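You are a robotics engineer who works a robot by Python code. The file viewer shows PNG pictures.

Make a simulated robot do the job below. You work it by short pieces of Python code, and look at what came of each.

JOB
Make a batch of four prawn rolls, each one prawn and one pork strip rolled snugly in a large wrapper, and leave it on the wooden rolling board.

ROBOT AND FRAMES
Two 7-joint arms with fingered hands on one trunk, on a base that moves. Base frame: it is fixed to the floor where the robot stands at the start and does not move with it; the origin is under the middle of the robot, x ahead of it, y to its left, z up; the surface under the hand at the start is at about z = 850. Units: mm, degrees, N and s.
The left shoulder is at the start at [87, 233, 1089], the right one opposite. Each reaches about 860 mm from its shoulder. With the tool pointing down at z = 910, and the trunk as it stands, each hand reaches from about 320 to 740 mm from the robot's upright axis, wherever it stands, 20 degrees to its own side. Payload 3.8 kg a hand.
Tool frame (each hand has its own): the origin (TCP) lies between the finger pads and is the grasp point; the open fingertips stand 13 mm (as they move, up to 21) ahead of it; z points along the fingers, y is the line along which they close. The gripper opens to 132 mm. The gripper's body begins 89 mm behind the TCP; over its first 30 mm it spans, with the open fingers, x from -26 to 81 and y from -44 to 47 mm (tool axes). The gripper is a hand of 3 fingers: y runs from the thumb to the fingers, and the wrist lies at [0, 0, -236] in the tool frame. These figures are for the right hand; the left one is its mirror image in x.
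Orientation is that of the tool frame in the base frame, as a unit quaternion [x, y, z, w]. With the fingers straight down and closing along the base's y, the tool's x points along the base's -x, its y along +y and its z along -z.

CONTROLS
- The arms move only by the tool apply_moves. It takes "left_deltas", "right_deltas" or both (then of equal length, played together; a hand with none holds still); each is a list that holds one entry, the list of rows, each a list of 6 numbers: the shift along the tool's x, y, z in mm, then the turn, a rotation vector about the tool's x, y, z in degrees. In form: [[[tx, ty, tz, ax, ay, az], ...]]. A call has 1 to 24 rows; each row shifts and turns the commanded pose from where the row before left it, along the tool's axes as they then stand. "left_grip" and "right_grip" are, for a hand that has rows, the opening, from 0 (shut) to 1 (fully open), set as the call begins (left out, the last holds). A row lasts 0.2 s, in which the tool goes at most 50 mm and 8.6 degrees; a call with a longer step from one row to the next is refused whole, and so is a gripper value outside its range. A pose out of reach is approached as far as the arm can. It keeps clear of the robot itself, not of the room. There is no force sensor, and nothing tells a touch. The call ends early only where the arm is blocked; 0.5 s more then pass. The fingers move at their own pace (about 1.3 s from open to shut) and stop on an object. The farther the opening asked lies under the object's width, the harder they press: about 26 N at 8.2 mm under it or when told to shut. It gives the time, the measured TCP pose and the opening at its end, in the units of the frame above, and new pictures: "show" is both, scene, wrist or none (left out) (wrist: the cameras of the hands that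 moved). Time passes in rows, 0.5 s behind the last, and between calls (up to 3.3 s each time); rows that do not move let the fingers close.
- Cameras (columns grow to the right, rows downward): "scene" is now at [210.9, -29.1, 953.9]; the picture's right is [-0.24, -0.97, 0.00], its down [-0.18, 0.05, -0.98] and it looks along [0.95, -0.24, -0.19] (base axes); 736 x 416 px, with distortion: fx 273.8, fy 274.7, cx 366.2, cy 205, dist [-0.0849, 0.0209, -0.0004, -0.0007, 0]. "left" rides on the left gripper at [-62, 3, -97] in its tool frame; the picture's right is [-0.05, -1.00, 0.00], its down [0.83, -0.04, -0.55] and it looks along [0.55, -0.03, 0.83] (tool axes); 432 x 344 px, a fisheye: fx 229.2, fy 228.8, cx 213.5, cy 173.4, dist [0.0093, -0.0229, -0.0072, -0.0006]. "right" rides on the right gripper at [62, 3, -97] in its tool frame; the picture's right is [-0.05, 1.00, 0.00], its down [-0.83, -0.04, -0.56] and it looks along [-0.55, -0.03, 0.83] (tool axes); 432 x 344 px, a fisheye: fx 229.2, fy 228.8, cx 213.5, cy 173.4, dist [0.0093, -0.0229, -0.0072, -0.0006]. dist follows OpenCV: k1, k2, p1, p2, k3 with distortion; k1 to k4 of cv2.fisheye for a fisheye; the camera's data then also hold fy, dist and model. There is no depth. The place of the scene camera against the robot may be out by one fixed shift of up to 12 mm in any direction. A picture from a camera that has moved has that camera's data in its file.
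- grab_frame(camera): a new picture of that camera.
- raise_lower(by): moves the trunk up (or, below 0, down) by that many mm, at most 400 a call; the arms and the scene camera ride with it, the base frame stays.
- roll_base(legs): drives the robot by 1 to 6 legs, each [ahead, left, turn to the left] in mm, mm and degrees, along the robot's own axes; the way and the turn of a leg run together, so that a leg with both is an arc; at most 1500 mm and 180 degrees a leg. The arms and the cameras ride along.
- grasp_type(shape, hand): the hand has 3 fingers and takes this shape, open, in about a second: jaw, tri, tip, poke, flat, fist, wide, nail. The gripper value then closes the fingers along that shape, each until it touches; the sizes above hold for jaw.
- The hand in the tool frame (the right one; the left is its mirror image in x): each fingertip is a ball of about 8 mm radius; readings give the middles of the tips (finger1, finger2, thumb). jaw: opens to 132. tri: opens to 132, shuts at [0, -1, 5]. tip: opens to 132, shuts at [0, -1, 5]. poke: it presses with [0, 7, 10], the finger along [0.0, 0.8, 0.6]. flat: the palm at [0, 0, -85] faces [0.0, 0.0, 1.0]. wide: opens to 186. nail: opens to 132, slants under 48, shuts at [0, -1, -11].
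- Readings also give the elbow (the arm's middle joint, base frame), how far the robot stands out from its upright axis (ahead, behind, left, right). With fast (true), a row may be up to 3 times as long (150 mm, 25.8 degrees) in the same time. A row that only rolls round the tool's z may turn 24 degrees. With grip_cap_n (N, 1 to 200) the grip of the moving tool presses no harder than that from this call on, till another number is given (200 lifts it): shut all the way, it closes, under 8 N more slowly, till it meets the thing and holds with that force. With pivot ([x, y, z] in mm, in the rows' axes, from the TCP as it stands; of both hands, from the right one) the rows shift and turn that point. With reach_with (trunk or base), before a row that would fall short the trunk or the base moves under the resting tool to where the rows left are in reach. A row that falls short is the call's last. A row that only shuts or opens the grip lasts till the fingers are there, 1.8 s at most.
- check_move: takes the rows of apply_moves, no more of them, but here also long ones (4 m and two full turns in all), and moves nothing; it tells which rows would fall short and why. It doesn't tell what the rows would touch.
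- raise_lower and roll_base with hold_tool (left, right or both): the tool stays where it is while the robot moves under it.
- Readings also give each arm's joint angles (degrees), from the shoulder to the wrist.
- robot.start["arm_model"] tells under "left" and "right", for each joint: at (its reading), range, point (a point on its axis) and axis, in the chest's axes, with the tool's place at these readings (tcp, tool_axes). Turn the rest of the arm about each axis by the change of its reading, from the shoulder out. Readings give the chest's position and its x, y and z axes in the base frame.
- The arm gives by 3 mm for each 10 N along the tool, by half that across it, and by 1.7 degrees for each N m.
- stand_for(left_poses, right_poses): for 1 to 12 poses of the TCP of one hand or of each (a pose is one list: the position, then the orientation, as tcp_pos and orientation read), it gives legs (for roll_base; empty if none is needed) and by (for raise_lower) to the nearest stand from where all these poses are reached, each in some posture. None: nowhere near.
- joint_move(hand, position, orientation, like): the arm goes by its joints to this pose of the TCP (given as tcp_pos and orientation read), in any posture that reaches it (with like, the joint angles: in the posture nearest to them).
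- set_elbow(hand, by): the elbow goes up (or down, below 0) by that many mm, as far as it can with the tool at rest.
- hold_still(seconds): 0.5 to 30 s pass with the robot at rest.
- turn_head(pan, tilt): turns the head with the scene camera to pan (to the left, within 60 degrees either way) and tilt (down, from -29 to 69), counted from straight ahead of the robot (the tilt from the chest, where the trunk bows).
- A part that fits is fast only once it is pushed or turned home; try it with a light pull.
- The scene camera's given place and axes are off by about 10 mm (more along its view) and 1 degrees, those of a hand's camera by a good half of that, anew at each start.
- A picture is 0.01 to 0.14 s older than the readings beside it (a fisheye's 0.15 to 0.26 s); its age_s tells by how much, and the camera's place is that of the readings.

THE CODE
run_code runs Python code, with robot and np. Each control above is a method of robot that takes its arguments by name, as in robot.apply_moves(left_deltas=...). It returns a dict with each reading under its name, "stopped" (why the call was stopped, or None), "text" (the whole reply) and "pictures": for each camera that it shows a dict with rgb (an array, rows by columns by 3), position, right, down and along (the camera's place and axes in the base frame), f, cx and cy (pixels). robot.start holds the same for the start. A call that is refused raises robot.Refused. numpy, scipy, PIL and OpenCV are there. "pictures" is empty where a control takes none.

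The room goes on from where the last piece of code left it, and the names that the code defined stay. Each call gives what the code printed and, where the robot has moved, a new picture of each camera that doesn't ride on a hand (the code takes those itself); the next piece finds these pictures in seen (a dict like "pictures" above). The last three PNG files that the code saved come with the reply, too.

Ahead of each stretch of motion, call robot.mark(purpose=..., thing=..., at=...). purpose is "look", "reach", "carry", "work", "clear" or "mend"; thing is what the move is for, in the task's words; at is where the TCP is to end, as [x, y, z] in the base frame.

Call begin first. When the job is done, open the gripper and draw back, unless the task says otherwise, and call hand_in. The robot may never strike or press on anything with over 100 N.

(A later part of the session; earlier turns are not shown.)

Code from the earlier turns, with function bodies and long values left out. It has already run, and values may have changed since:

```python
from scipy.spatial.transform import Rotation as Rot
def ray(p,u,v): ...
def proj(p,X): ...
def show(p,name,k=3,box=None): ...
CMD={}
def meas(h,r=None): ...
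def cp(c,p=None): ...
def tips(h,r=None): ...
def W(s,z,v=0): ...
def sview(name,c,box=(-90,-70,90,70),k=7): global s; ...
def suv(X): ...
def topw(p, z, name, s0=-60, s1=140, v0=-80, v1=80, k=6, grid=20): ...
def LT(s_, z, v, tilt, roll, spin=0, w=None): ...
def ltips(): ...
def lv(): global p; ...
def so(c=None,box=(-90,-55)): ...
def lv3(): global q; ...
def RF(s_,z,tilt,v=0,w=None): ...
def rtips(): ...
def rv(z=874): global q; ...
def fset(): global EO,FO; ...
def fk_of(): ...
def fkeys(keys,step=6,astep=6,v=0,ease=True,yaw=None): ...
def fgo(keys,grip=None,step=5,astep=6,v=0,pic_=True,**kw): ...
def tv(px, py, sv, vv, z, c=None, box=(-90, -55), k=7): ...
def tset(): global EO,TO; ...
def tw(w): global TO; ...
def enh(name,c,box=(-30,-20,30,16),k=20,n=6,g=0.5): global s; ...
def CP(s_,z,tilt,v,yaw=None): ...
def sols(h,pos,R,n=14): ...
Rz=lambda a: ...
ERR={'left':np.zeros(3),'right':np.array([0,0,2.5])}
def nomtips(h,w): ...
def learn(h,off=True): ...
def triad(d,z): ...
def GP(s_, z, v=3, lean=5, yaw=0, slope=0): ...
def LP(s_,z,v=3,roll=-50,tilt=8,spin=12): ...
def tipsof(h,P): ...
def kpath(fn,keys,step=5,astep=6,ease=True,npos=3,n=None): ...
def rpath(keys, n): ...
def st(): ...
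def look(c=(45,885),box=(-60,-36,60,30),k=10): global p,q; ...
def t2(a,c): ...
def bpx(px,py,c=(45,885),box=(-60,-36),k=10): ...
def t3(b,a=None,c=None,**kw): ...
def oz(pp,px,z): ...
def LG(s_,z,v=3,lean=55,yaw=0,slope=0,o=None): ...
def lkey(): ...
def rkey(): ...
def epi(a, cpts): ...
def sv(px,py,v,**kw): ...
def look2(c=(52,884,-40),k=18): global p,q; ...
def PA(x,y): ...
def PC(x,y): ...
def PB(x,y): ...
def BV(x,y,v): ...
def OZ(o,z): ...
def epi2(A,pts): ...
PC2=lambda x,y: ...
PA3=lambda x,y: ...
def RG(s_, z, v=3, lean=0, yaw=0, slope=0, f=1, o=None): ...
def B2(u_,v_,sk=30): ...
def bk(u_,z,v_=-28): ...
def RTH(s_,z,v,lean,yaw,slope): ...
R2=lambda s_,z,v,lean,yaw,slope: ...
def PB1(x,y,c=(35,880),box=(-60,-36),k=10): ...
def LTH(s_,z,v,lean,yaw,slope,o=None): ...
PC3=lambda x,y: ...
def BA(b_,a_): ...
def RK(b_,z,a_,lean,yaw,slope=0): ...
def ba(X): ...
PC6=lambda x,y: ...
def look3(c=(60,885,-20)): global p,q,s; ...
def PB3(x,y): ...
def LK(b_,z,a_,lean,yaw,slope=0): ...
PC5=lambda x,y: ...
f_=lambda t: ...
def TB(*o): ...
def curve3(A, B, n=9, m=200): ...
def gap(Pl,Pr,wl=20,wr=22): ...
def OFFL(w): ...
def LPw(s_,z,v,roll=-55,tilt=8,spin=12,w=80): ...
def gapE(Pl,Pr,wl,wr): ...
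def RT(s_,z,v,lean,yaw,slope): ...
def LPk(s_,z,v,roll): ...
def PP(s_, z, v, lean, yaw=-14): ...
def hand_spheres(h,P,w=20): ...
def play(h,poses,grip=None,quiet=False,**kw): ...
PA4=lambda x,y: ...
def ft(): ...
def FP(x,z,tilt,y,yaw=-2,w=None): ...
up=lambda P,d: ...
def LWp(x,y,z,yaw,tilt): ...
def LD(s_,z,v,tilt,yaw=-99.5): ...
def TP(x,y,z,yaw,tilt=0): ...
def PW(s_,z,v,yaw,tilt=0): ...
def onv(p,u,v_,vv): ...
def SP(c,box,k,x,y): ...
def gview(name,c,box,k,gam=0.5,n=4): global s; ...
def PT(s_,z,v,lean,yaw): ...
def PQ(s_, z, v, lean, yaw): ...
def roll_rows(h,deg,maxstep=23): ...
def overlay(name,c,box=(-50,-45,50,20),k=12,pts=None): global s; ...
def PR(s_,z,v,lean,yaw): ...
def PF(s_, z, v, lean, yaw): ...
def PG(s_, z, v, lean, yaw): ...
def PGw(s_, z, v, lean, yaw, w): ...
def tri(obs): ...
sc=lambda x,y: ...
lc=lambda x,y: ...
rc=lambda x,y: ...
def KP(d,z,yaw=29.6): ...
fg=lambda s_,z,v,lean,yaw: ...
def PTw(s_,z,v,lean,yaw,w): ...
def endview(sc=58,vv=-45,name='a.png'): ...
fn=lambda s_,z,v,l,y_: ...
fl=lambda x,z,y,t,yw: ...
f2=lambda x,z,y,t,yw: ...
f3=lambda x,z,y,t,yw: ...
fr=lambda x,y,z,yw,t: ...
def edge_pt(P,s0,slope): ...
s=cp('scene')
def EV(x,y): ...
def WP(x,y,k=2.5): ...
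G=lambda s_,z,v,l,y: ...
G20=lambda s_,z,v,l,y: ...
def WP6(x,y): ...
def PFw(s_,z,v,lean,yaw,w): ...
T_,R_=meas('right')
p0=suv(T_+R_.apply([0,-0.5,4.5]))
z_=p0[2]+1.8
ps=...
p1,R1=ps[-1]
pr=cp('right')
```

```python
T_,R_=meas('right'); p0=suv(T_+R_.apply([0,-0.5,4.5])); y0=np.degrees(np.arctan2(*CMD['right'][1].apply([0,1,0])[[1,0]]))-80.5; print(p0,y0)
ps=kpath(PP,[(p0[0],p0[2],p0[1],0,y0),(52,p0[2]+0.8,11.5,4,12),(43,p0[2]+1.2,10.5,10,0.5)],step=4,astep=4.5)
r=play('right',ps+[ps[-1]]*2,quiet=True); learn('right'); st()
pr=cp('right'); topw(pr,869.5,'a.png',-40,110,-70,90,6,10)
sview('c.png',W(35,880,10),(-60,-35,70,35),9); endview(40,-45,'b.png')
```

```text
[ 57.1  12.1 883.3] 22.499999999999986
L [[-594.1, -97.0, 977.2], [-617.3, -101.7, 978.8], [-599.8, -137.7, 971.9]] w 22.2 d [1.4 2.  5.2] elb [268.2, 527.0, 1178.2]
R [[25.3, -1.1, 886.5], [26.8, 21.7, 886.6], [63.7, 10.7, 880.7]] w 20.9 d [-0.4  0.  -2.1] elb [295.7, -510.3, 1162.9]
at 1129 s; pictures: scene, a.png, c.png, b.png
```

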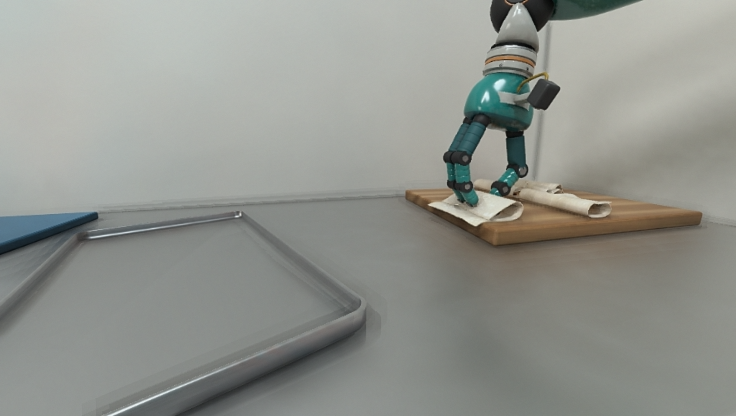

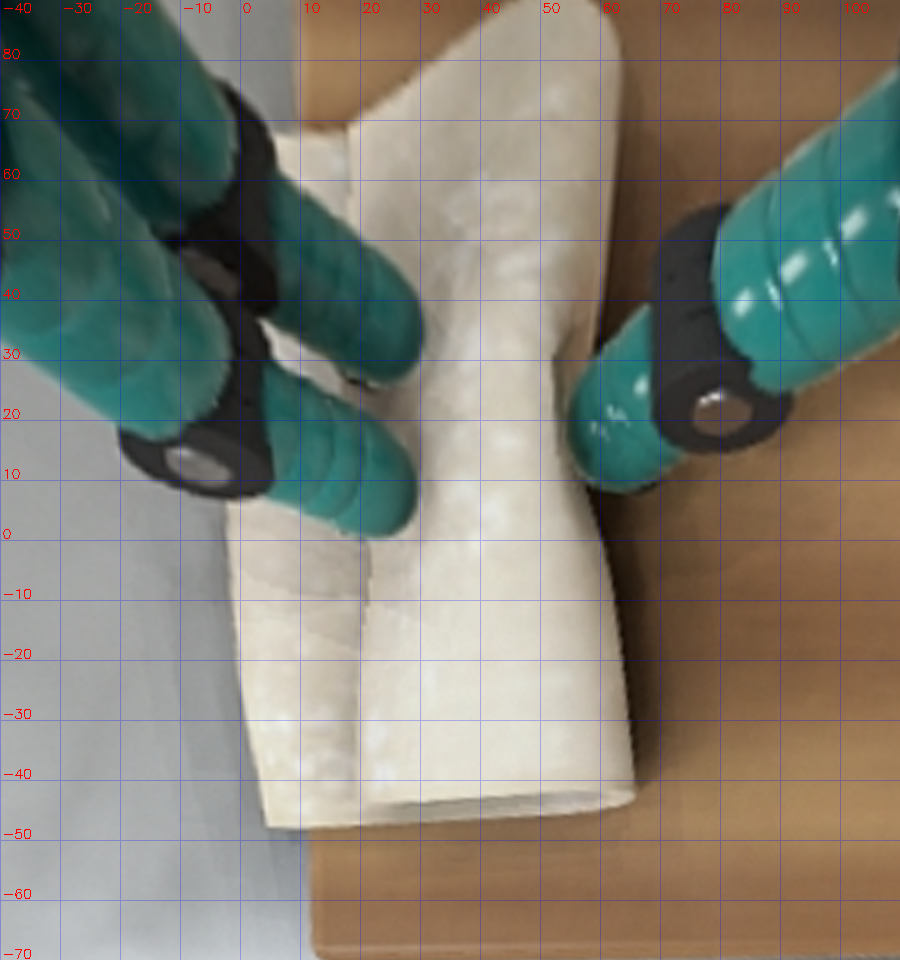

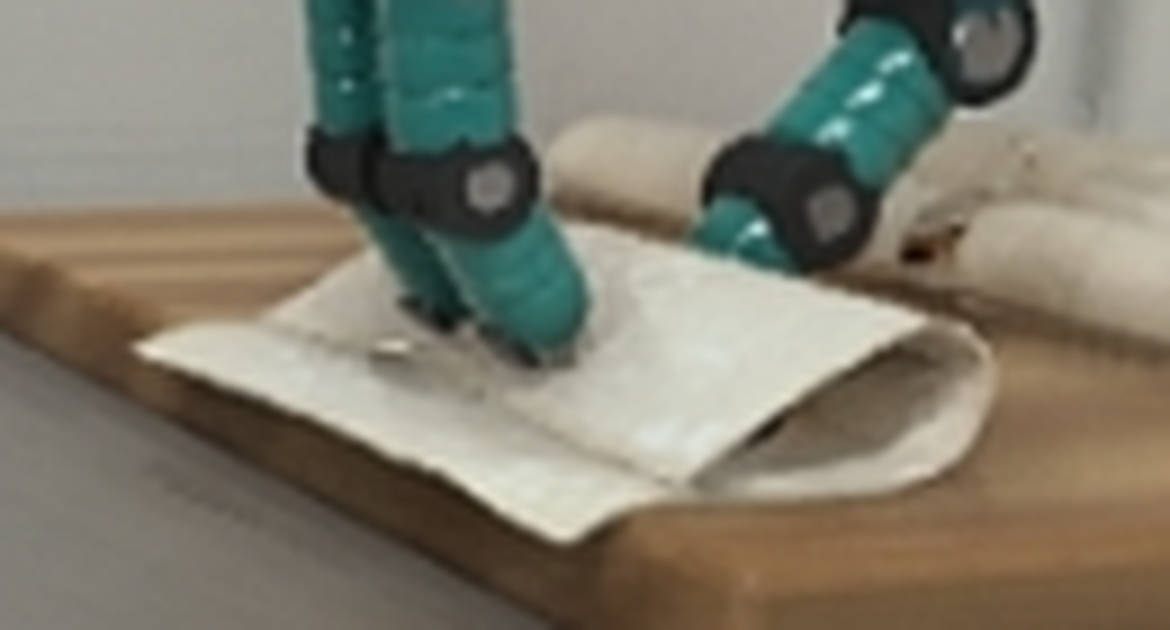

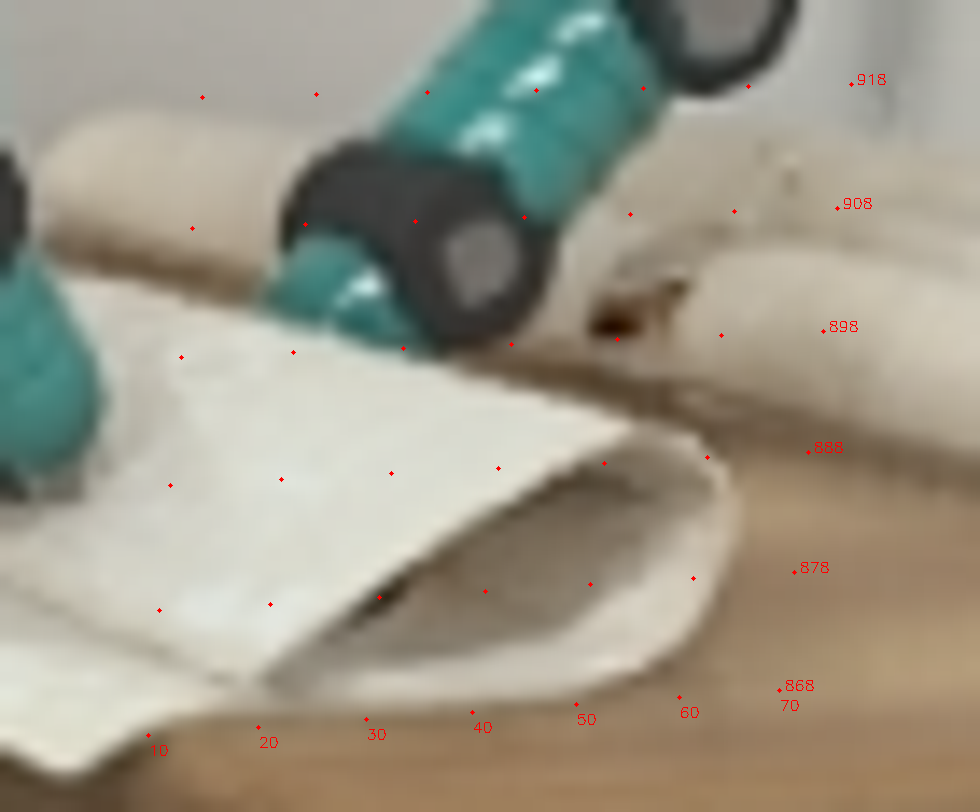

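```python
T_,R_=meas('right'); p0=suv(T_+R_.apply([0,-0.5,4.5])); print(p0)
ps=kpath(PP,[(p0[0],p0[2],p0[1],10,0.5),(p0[0]-5,p0[2]-0.3,10.5,8,0),(p0[0]-6.5,882.3,10.5,5,0)],step=2.5,astep=3)
r=play('right',ps+[ps[-1]],quiet=True); learn('right'); st()
f0=suv((tips('right')[0]+tips('right')[1])/2)
r=play('right',[PGw(f0[0],f0[2],f0[1],3,0,27)]*2,grip=27/132,quiet=True)
r=play('right',[PGw(f0[0],f0[2],f0[1],0,0,34)]*3,grip=34/132,quiet=True); learn('right'); st()
pr=cp('right'); topw(pr,869.5,'a.png',-40,110,-70,90,6,10)
sview('c.png',W(35,880,10),(-60,-35,70,35),9); endview(40,-45,'b.png')
```

```text
[ 43.8  10.7 884. ]
L [[-594.1, -97.2, 977.2], [-617.4, -101.9, 978.8], [-599.9, -137.8, 971.9]] w 22.2 d [1.5 1.9 5.2] elb [268.2, 527.0, 1178.2]
R [[18.4, -0.3, 883.4], [19.9, 22.5, 883.4], [57.1, 11.3, 880.9]] w 21.0 d [-1.3 -0.1 -2.2] elb [313.0, -503.2, 1164.7]
L [[-594.0, -97.1, 977.6], [-617.3, -101.8, 979.2], [-599.8, -137.8, 972.3]] w 22.2 d [1.5 2.  4.8] elb [268.3, 526.4, 1173.2]
R [[20.6, -2.6, 882.6], [19.2, 22.0, 882.3], [72.1, 8.5, 883.5]] w 32.6 d [ 0.5  0.6 -1.1] elb [315.5, -495.4, 1171.5]
at 1132 s; pictures: scene, a.png, c.png, b.png
```

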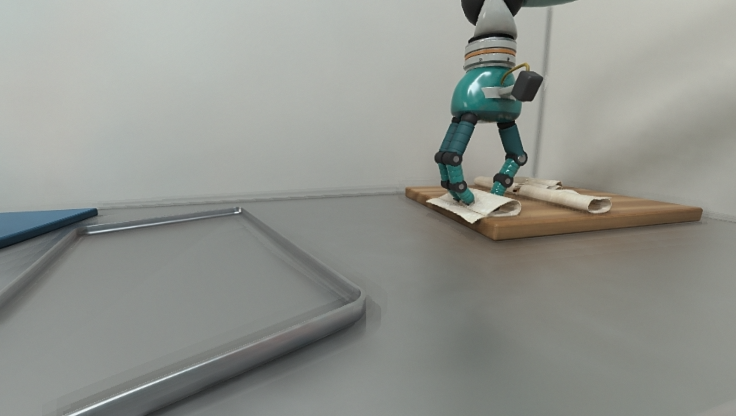

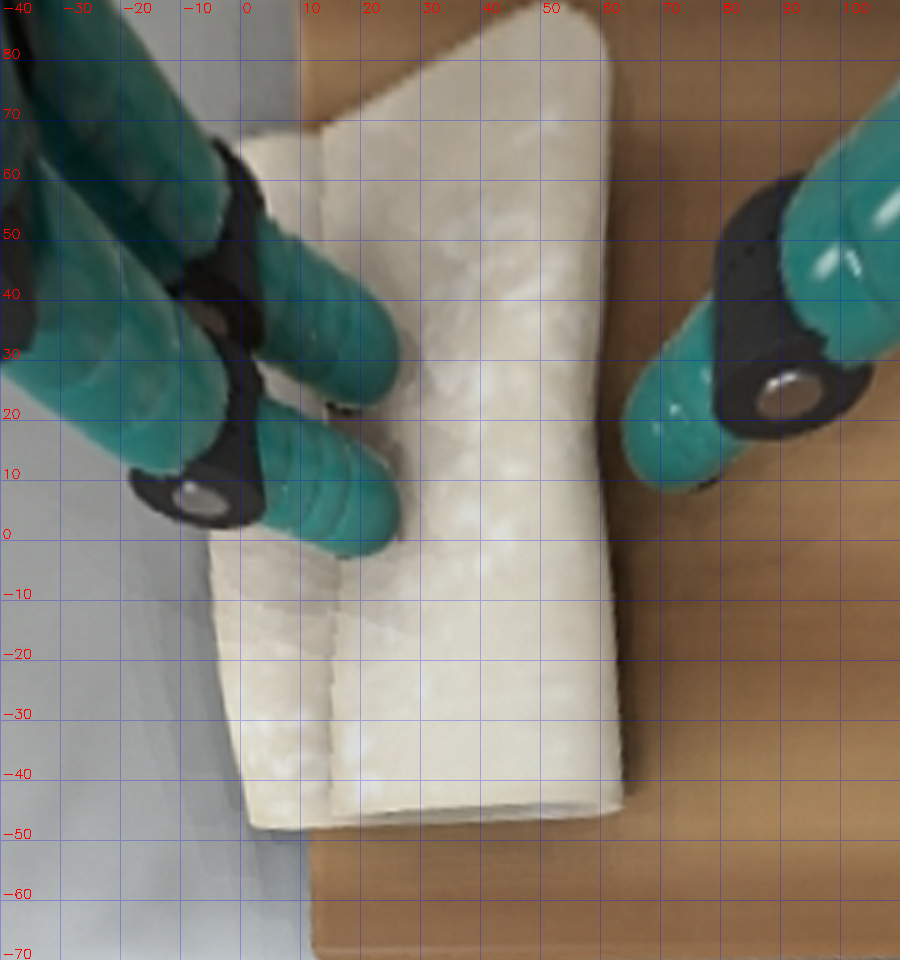

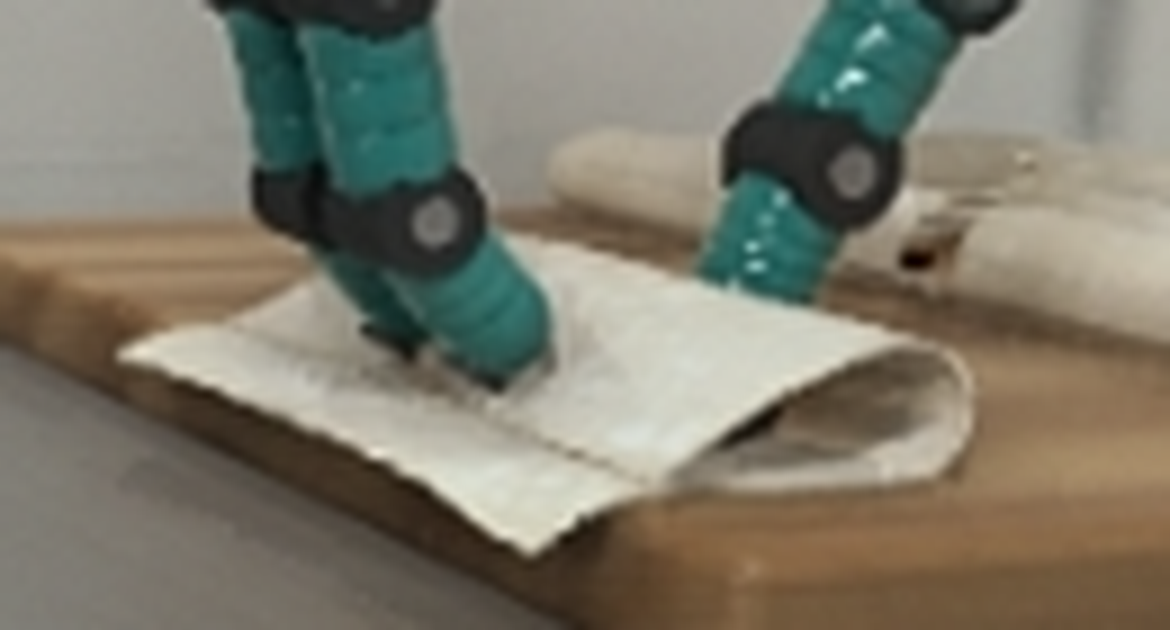

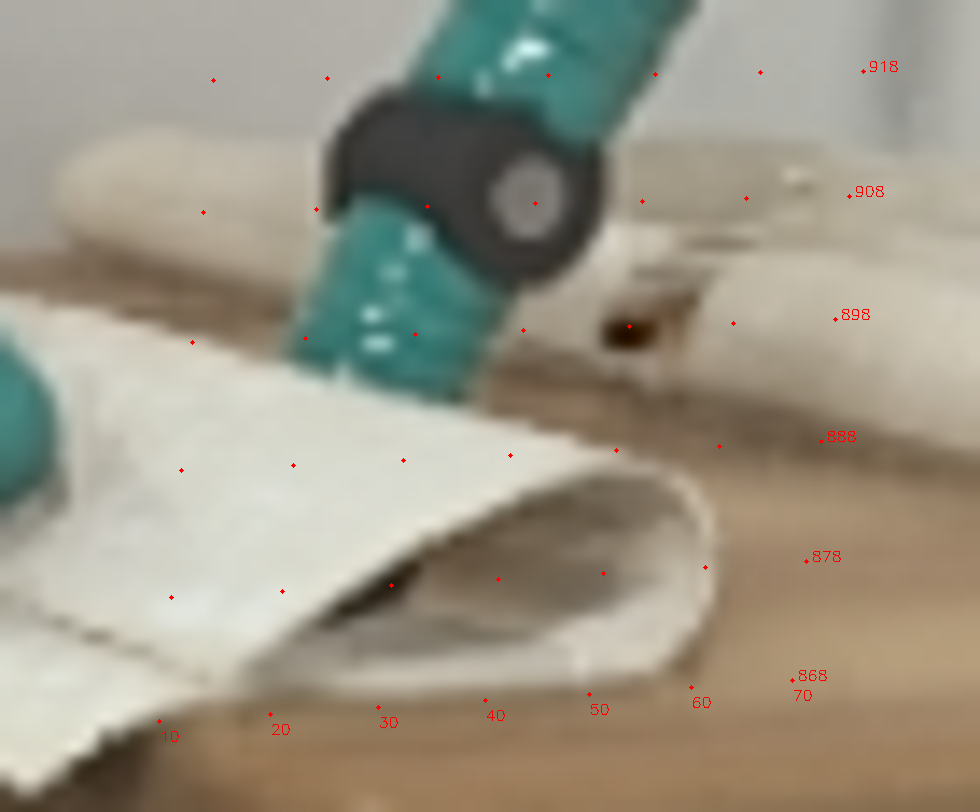

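```python
robot.mark(purpose='work',thing='half-rolled wrapper: free the tail',at=[float(x) for x in W(60,892,10)])
f0=suv((tips('right')[0]+tips('right')[1])/2); print(f0)
ps=kpath(PG,[(f0[0],f0[2],f0[1],0,0),(23,882.8,9.8,0,0),(29,885,9.8,0,0),(34,887.2,9.8,0,0)],step=2.4,astep=3)
r=play('right',ps+[ps[-1]]*2,quiet=True); learn('right'); st()
pr=cp('right'); topw(pr,869.5,'a.png',-40,110,-70,90,6,10)
sview('c.png',W(35,880,10),(-60,-35,70,35),9); endview(40,-45,'b.png')
```

```text
[ 19.9   9.7 882.5]
L [[-594.2, -97.1, 977.2], [-617.4, -101.8, 978.8], [-599.9, -137.7, 971.9]] w 22.2 d [1.4 1.9 5.2] elb [268.3, 526.4, 1173.2]
R [[35.3, -2.3, 888.5], [34.0, 22.3, 888.2], [86.9, 8.7, 889.4]] w 33.1 d [ 0.6  1.3 -2.2] elb [307.6, -501.1, 1171.0]
at 1134 s; pictures: scene, a.png, c.png, b.png
```

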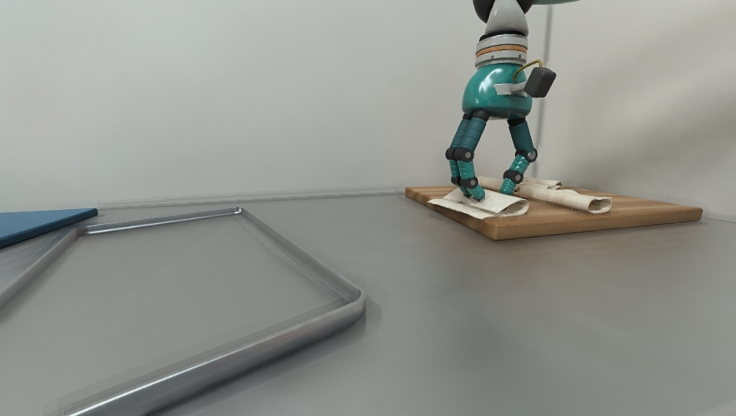

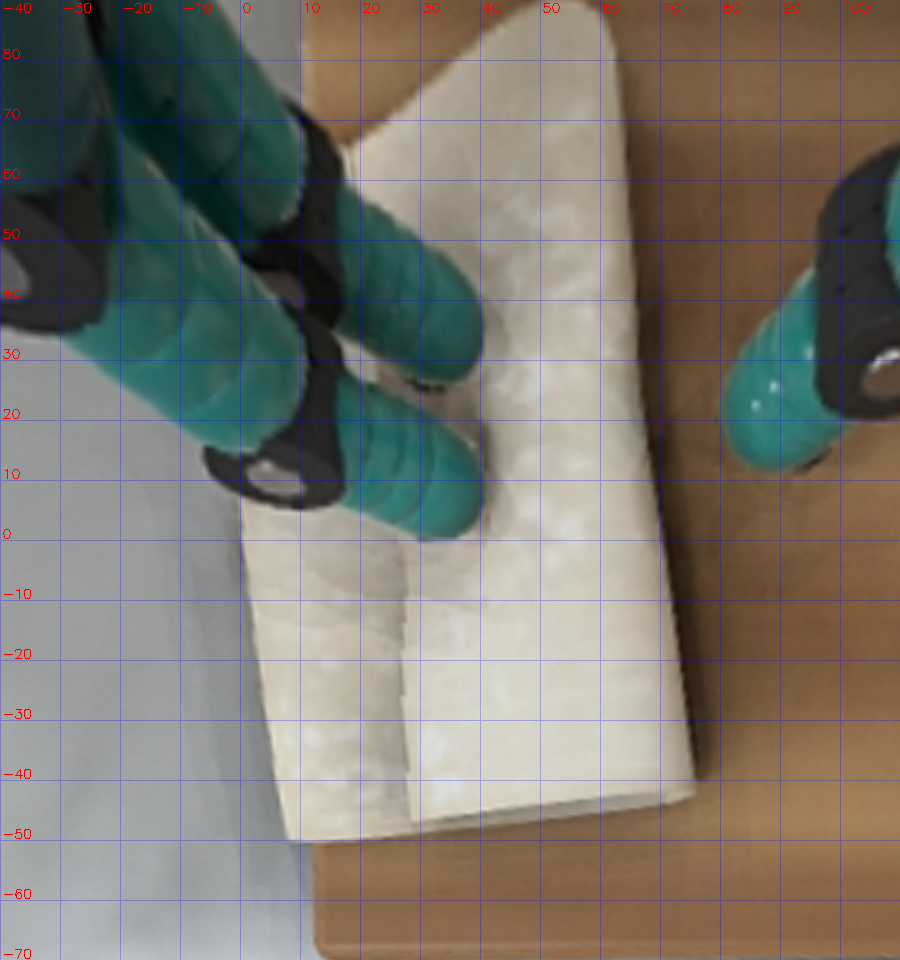

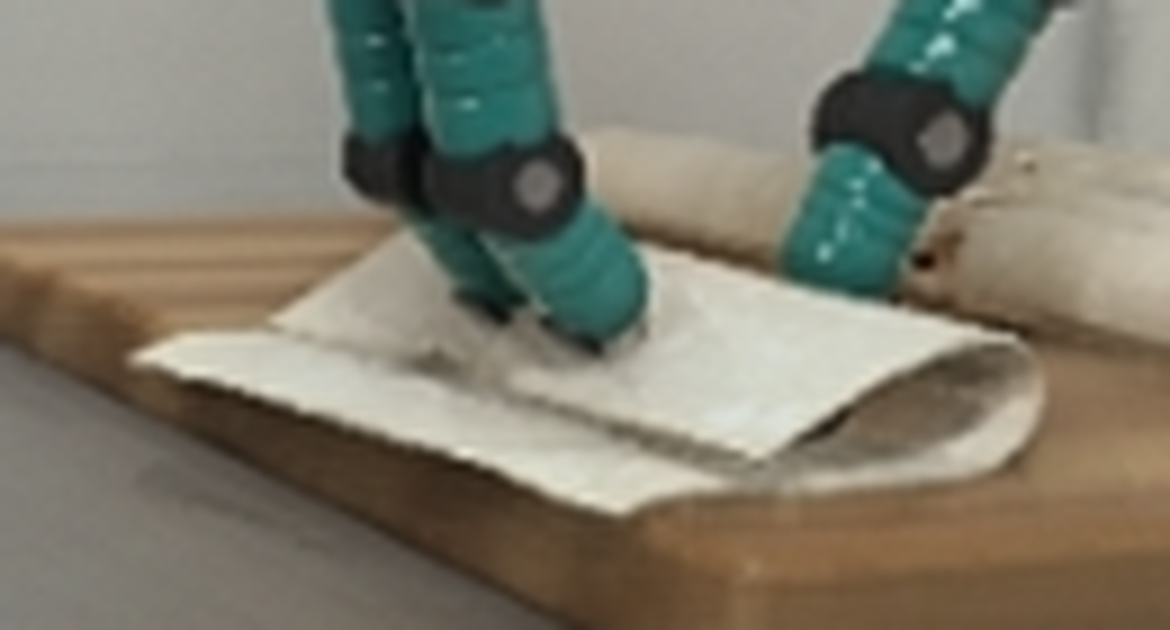

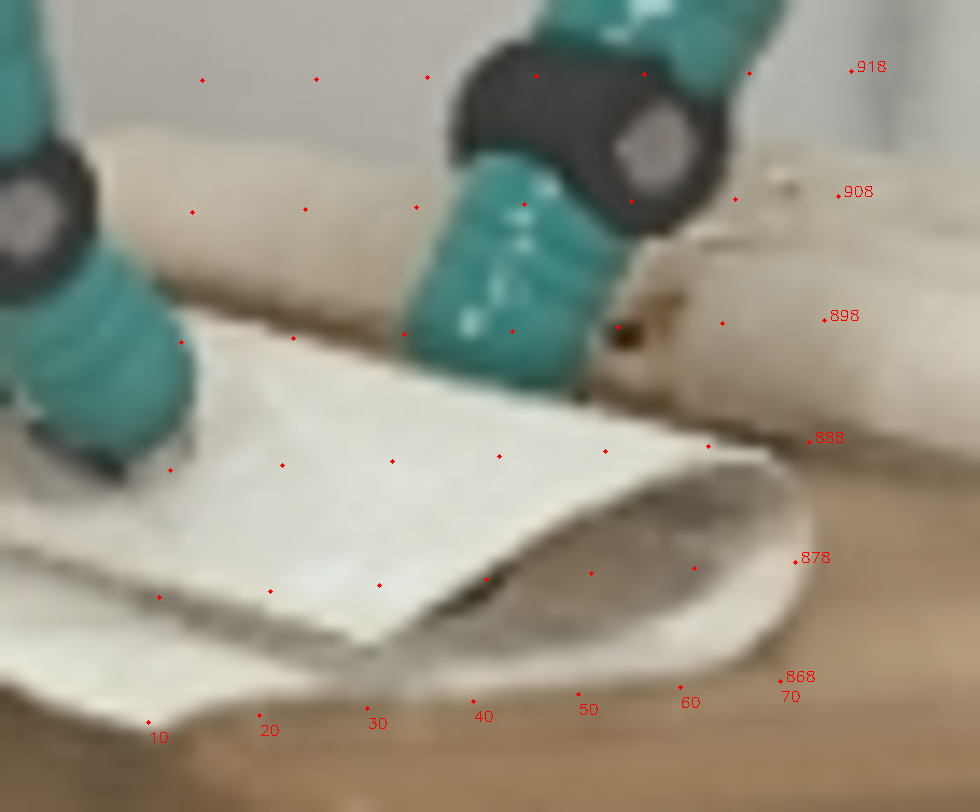

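```python
c=W(35,880,10); box=(-60,-35,70,35); sview('c.png',c,box,9)
uv=proj(s,c)[0].astype(int)
for X in tips('right'): print(((proj(s,X)[0]-uv-np.array(box[:2])+0.5)*9).round())
show(pr,'b.png',2.5)
def TW(s_,v_): 
    u=proj(pr,W(s_,869.5,v_))[0]; return (pr,u[0],u[1])
print('near corner',tri([SP(c,box,9,622,516),TW(7.8,-50)]))
o=np.array(pr['position']); d1=ray(*TW(2.6,-20)); d2=ray(*TW(0,5)); n=np.cross(d1,d2)
for x,y in [(130,360),(250,395),(330,418),(400,440),(470,462),(540,490)]:
    P=SP(c,box,9,x,y); d=ray(*P); q=np.array(s['position']); t=((o-q)@n)/(d@n); print((x,y),suv(q+t*d).round(1))
```

```text
[610. 279.]
[504. 254.]
[869. 250.]
near corner [  7.4 -49.9 868.6]
(130, 360) [ -7.4  62.3 866.1]
(250, 395) [ -3.3  27.9 867.4]
(330, 418) [ -0.8   7.9 868.2]
(400, 440) [  1.   -8.3 868.7]
(470, 462) [  2.8 -23.1 869.1]
(540, 490) [  4.1 -37.3 868.8]
at 1134 s; pictures: c.png, b.png
```

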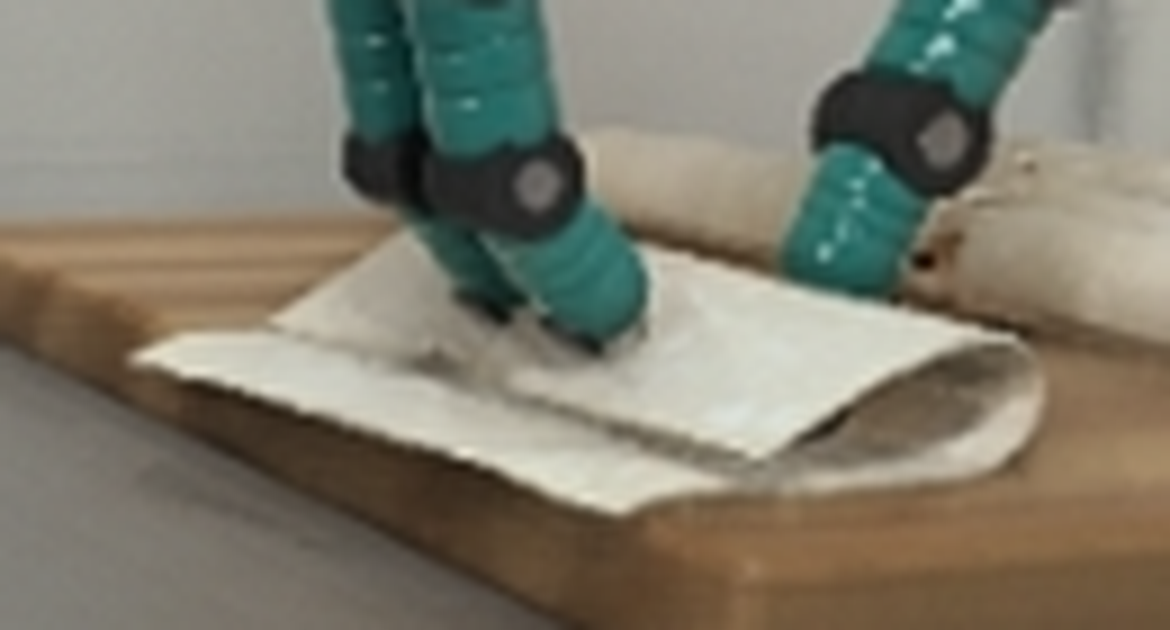

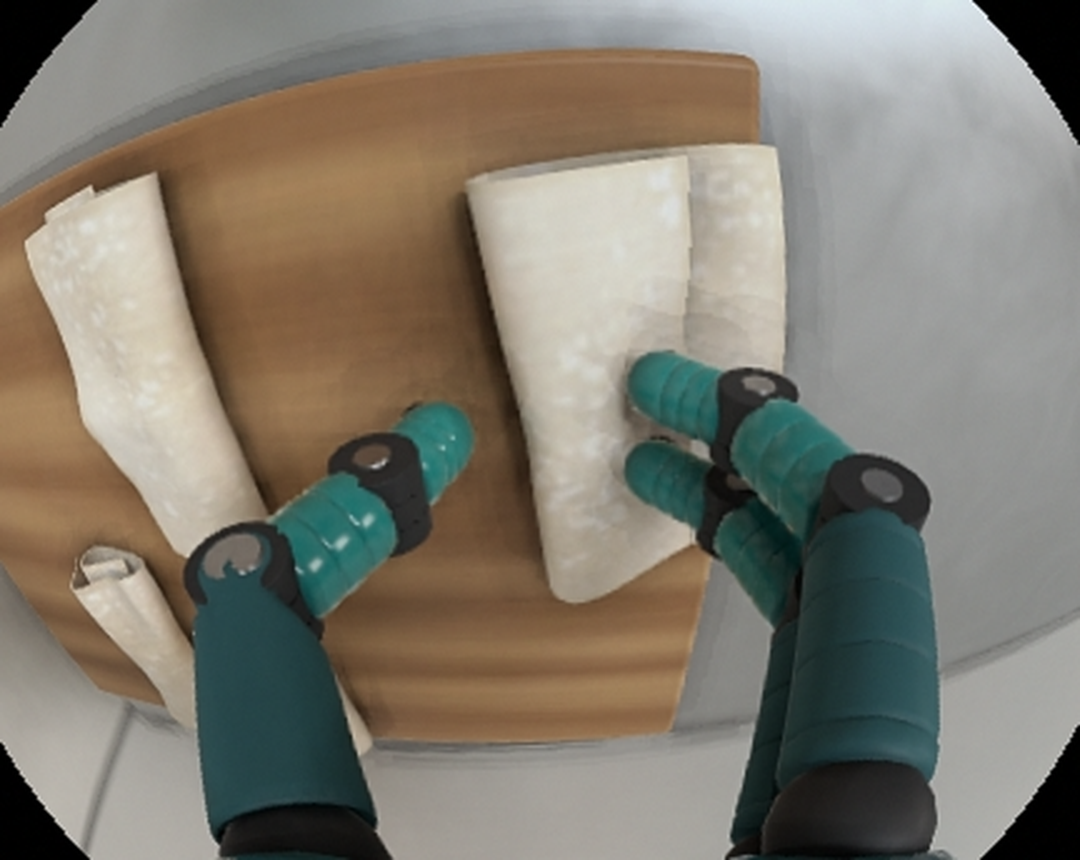

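```python
robot.mark(purpose='reach',thing='wrapper tail',at=[float(x) for x in W(8,878,9)])
f0=suv((tips('right')[0]+tips('right')[1])/2)
r=play('right',[PG(f0[0]-0.8,f0[2]+3,f0[1],-1,0),PG(f0[0]-3,f0[2]+9,f0[1],-4,0.5)],quiet=True)
G=lambda s_,z,v,l,y: PGw(s_,z,v,l,y,16.5)
T_,R_=CMD['right']; f1=suv(T_-ERR['right']+R_.apply([0,8.3+8.25,5.0]))
ERR['right']=np.array([0.3,0,-2.8])
ps=kpath(G,[(f1[0],f1[2],f1[1],-4,0.5),(18,902,9,-14,2.5),(-6,893,8,-26,4.5),(-17,873,7.3,-33,5.5)],step=9,astep=6)
r=play('right',ps+[ps[-1]]*2,grip=16.5/132,quiet=True,grip_cap_n=200); learn('right'); st()
pr=cp('right'); topw(pr,869.5,'a.png',-40,110,-70,90,6,10); show(pr,'c.png',2.5)
sview('b.png',W(15,875,10),(-45,-40,65,25),11)
```

```text
L [[-594.1, -97.0, 977.3], [-617.3, -101.7, 978.9], [-599.8, -137.7, 972.0]] w 22.2 d [1.4 2.  5.1] elb [265.2, 525.5, 1180.2]
R [[-15.8, -3.7, 872.4], [-18.5, 20.0, 872.6], [10.2, 10.5, 891.6]] w 16.6 d [-0.4 -0.5 -2.1] elb [419.8, -382.9, 1179.3]
at 1138 s; pictures: scene, a.png, c.png, b.png
```

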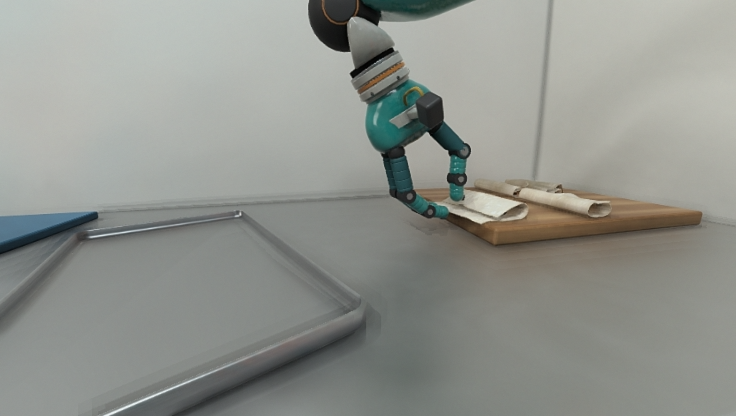

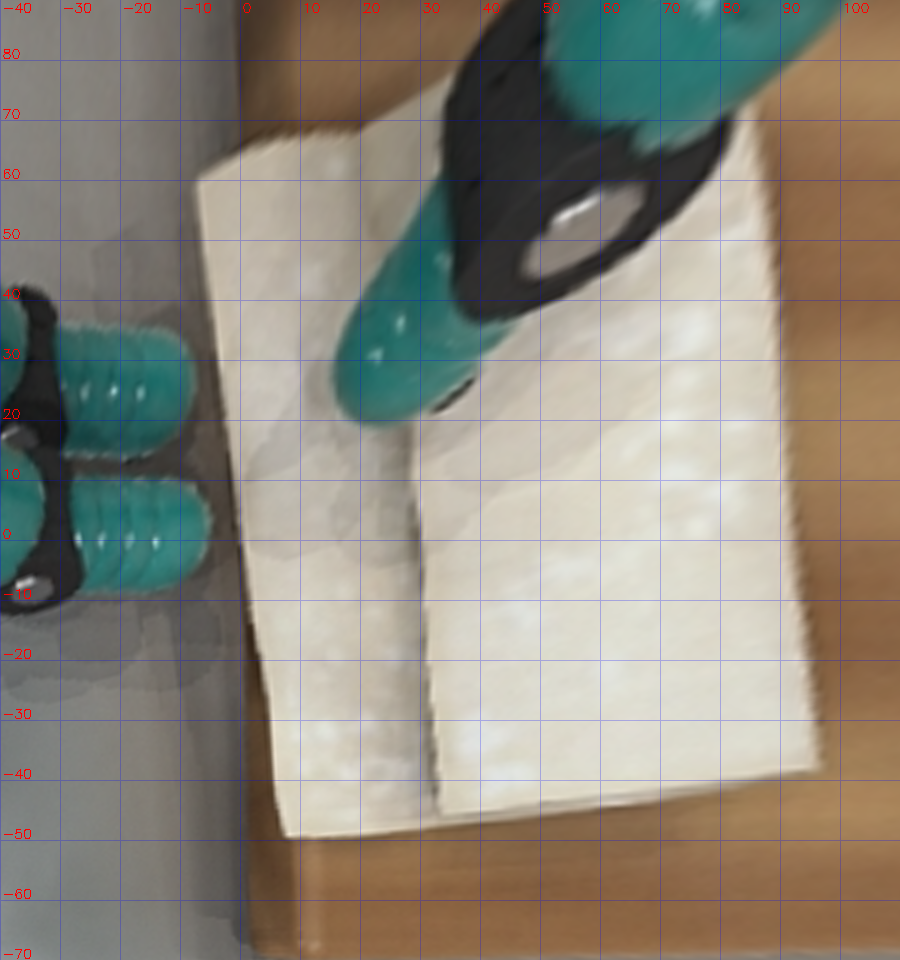

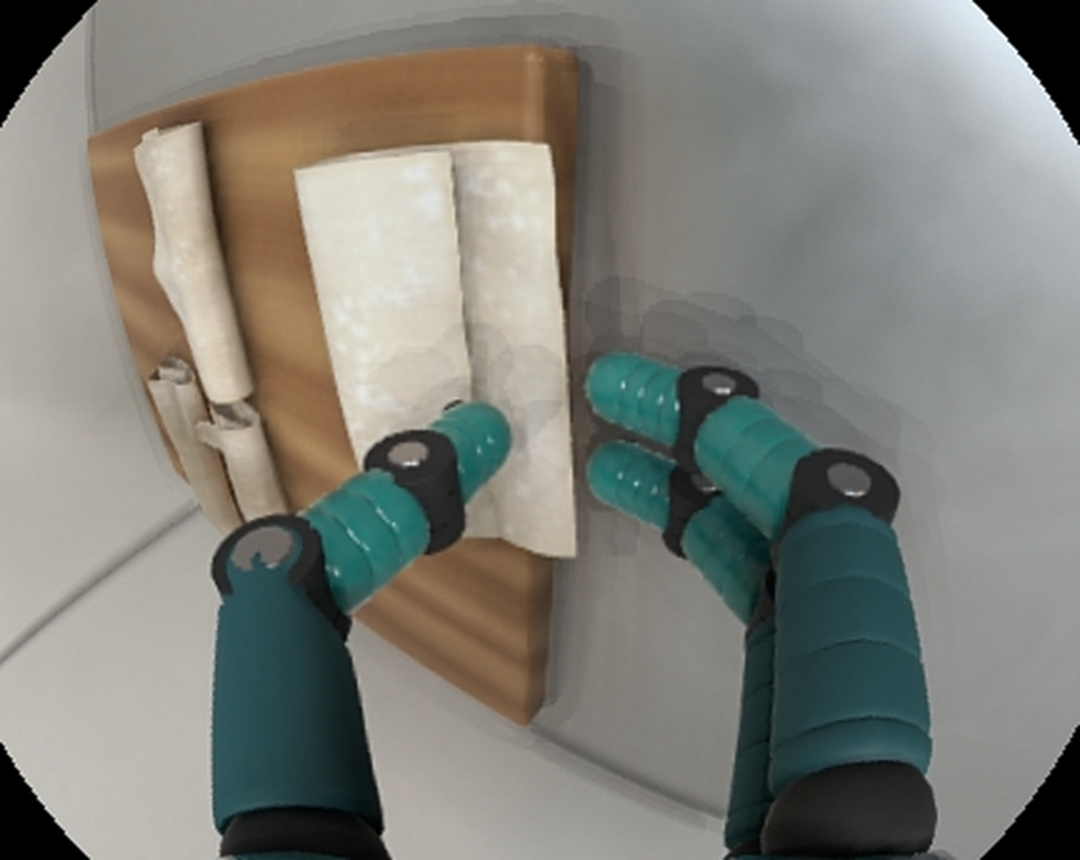

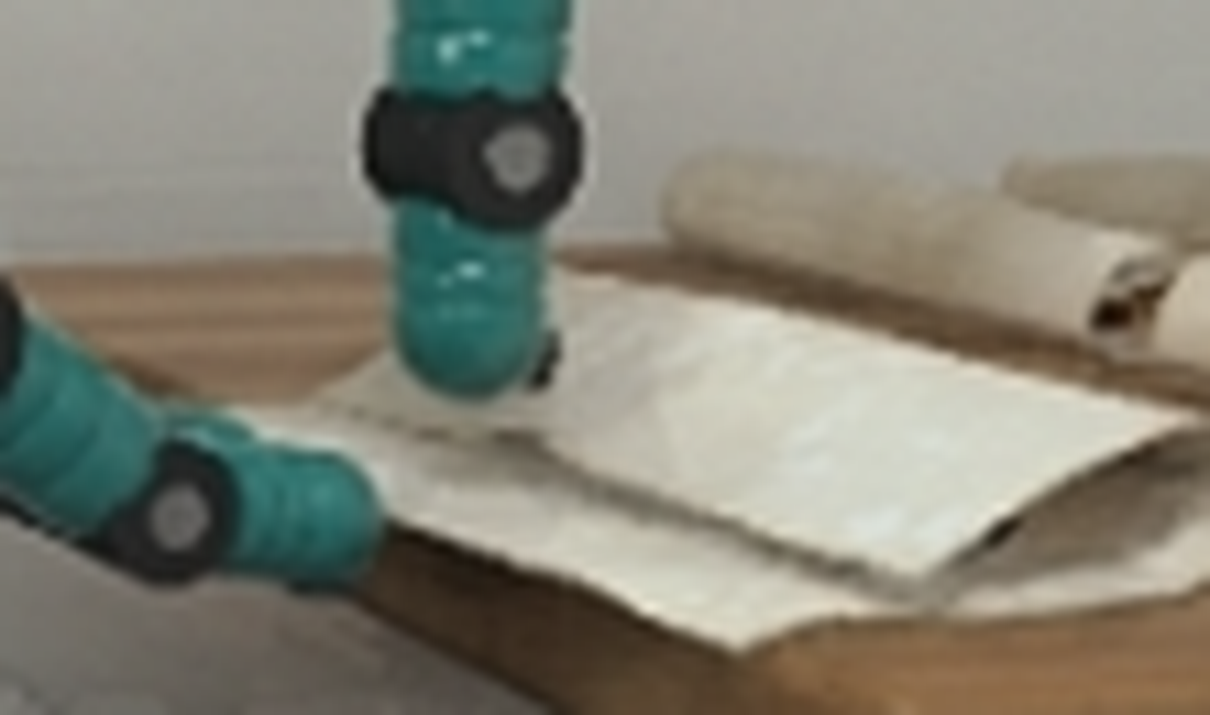

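```python
f0=suv((tips('right')[0]+tips('right')[1])/2)
ps=kpath(PG,[(f0[0],f0[2],f0[1],-33,5.5),(-16,865,6.6,-33,5.5),(-12.5,859.8,6.8,-33,5.5)],step=4,astep=4)
r=play('right',ps+[ps[-1]],quiet=True); learn('right'); st()
f0=suv((tips('right')[0]+tips('right')[1])/2)
ps=kpath(PG,[(f0[0],f0[2],f0[1],-33,5.5),(-9,860.1,7.2,-33,5.5),(-2.5,860.2,7.8,-33,5.5),(-1.4,863,7.9,-33,5.5),(-1.6,868,7.9,-32,5.5)],step=3,astep=4)
r=play('right',ps+[ps[-1]],quiet=True); learn('right'); st()
pr=cp('right'); topw(pr,875,'a.png',-40,110,-70,90,6,10); show(pr,'c.png',6,(170,60,320,240))
sview('b.png',W(15,875,10),(-45,-40,65,25),11)
```

```text
L [[-594.2, -97.2, 977.2], [-617.5, -101.9, 978.8], [-600.0, -137.8, 971.9]] w 22.2 d [1.5 1.8 5.2] elb [265.2, 525.5, 1180.2]
R [[-11.9, -5.5, 859.0], [-14.5, 18.2, 859.2], [14.2, 8.7, 878.2]] w 16.5 d [ 0.  -1.2 -1.4] elb [422.0, -383.3, 1173.5]
L [[-594.2, -97.1, 977.2], [-617.4, -101.8, 978.8], [-599.9, -137.7, 971.9]] w 22.2 d [1.4 1.9 5.2] elb [265.2, 525.5, 1180.2]
R [[1.8, -3.4, 867.8], [-0.9, 20.3, 867.8], [28.5, 11.1, 886.1]] w 17.5 d [-0.1  0.9 -1.1] elb [411.5, -395.7, 1173.2]
at 1141 s; pictures: scene, a.png, c.png, b.png
```

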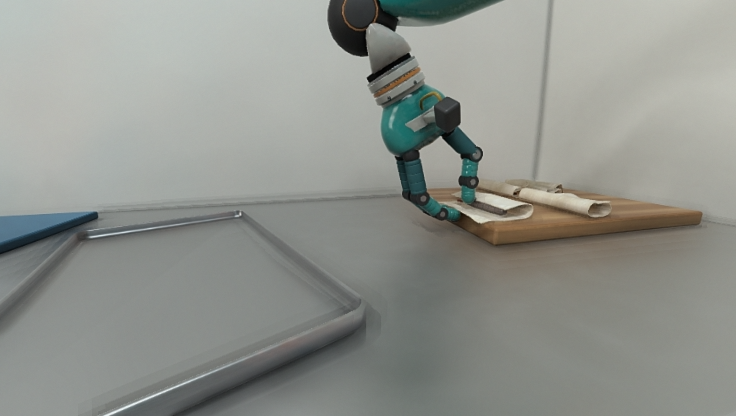

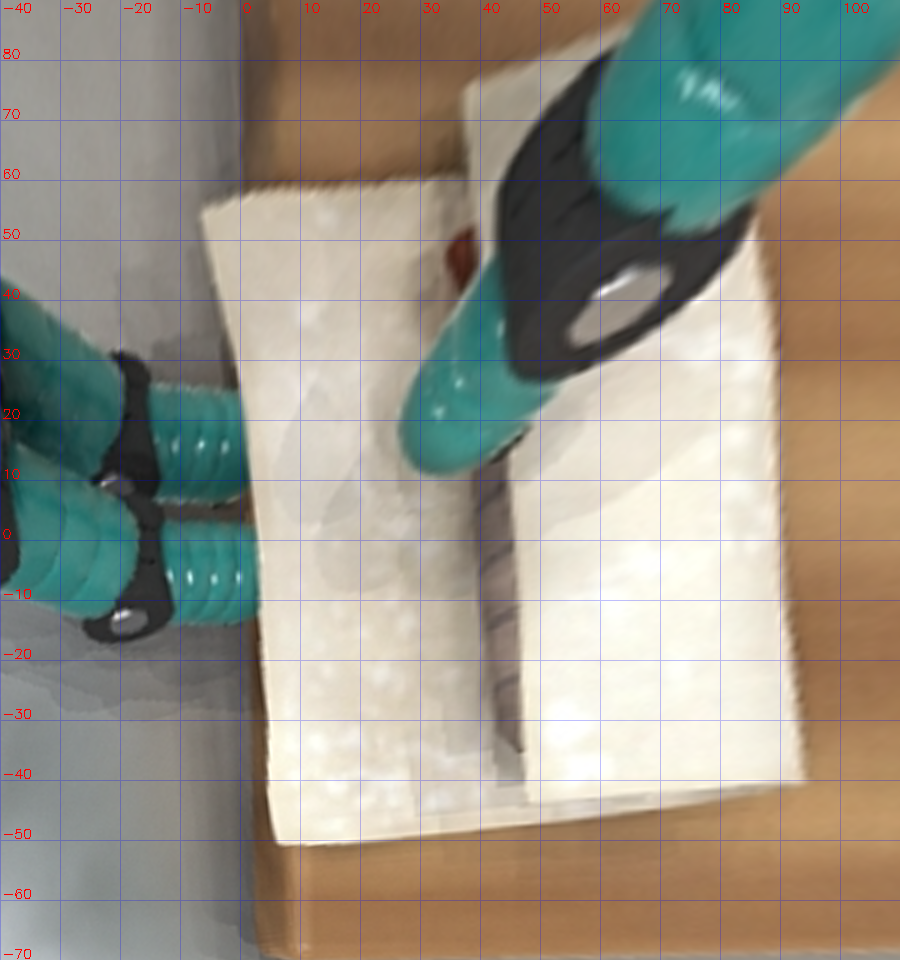

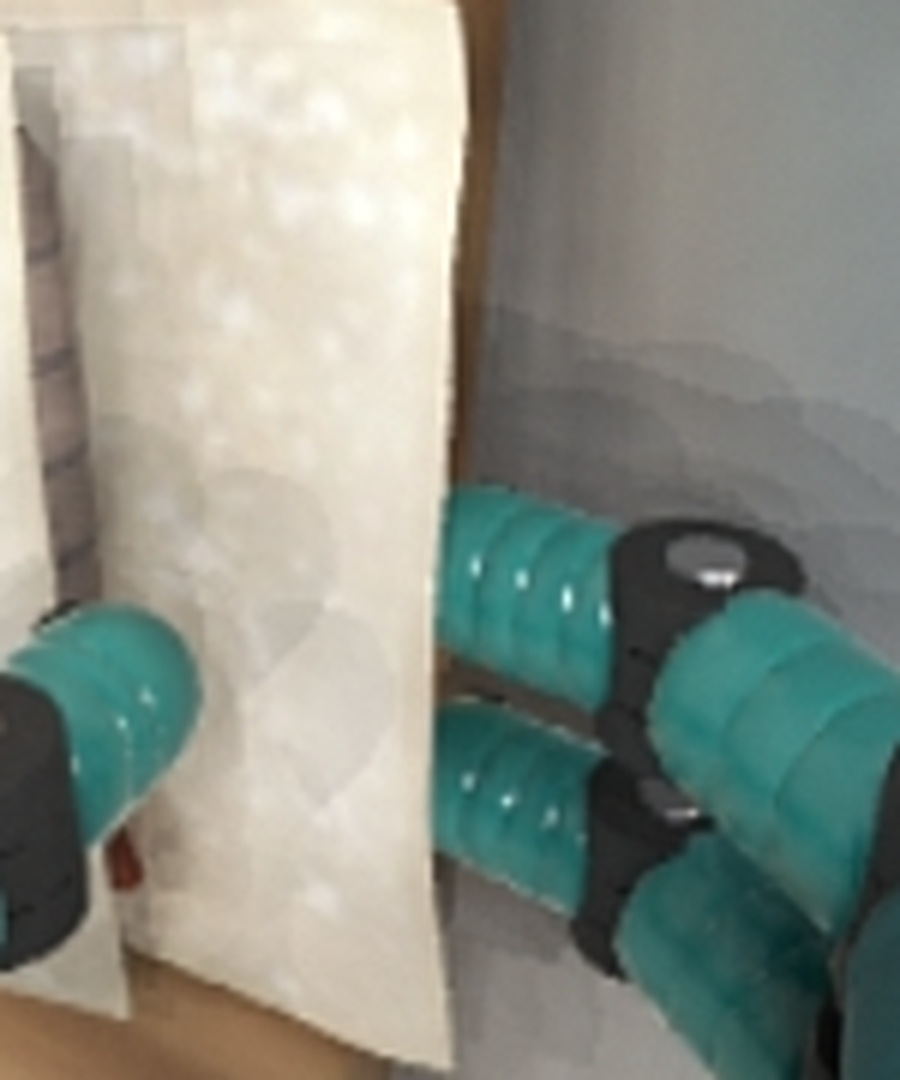

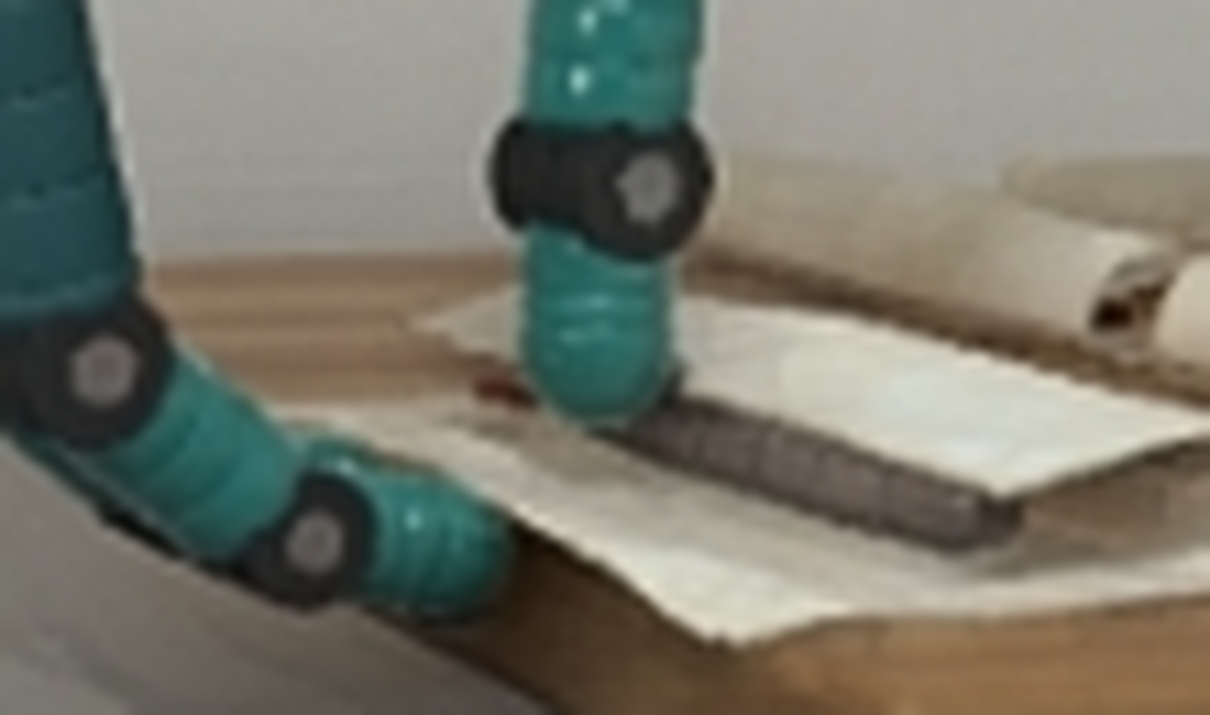

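```python
robot.mark(purpose='work',thing='wrapper: draw the tail over the roll',at=[float(x) for x in W(70,902,14)])
f0=suv((tips('right')[0]+tips('right')[1])/2); print(f0)
r=play('right',[PG(-0.3,870,8.2,-32,5.5),PG(-1,872,8.1,-31.5,5.5)],quiet=True)
r=play('right',[PG(-1.8,872.3,8.0,-31,5.5)]+[PG(-2.2,872.3,8.0,-30.5,5.5)]*4,grip=0,grip_cap_n=5,quiet=True); learn('right'); st()
pr=cp('right'); topw(pr,878,'a.png',-40,110,-70,90,6,10); show(pr,'c.png',2.5)
sview('b.png',W(30,880,10),(-45,-40,75,25),10)
```

```text
[  0.5   8.4 867.8]
L [[-595.3, -95.9, 977.9], [-618.5, -100.6, 979.5], [-601.0, -136.6, 972.6]] w 22.2 d [0.1 1.  4.5] elb [268.2, 525.5, 1172.6]
R [[2.0, -3.3, 876.7], [4.8, 20.1, 878.6], [15.5, 9.7, 884.2]] w 0.0 d [-0.2  0.2 -2.7] elb [407.2, -396.6, 1182.4]
at 1144 s; pictures: scene, a.png, c.png, b.png
```

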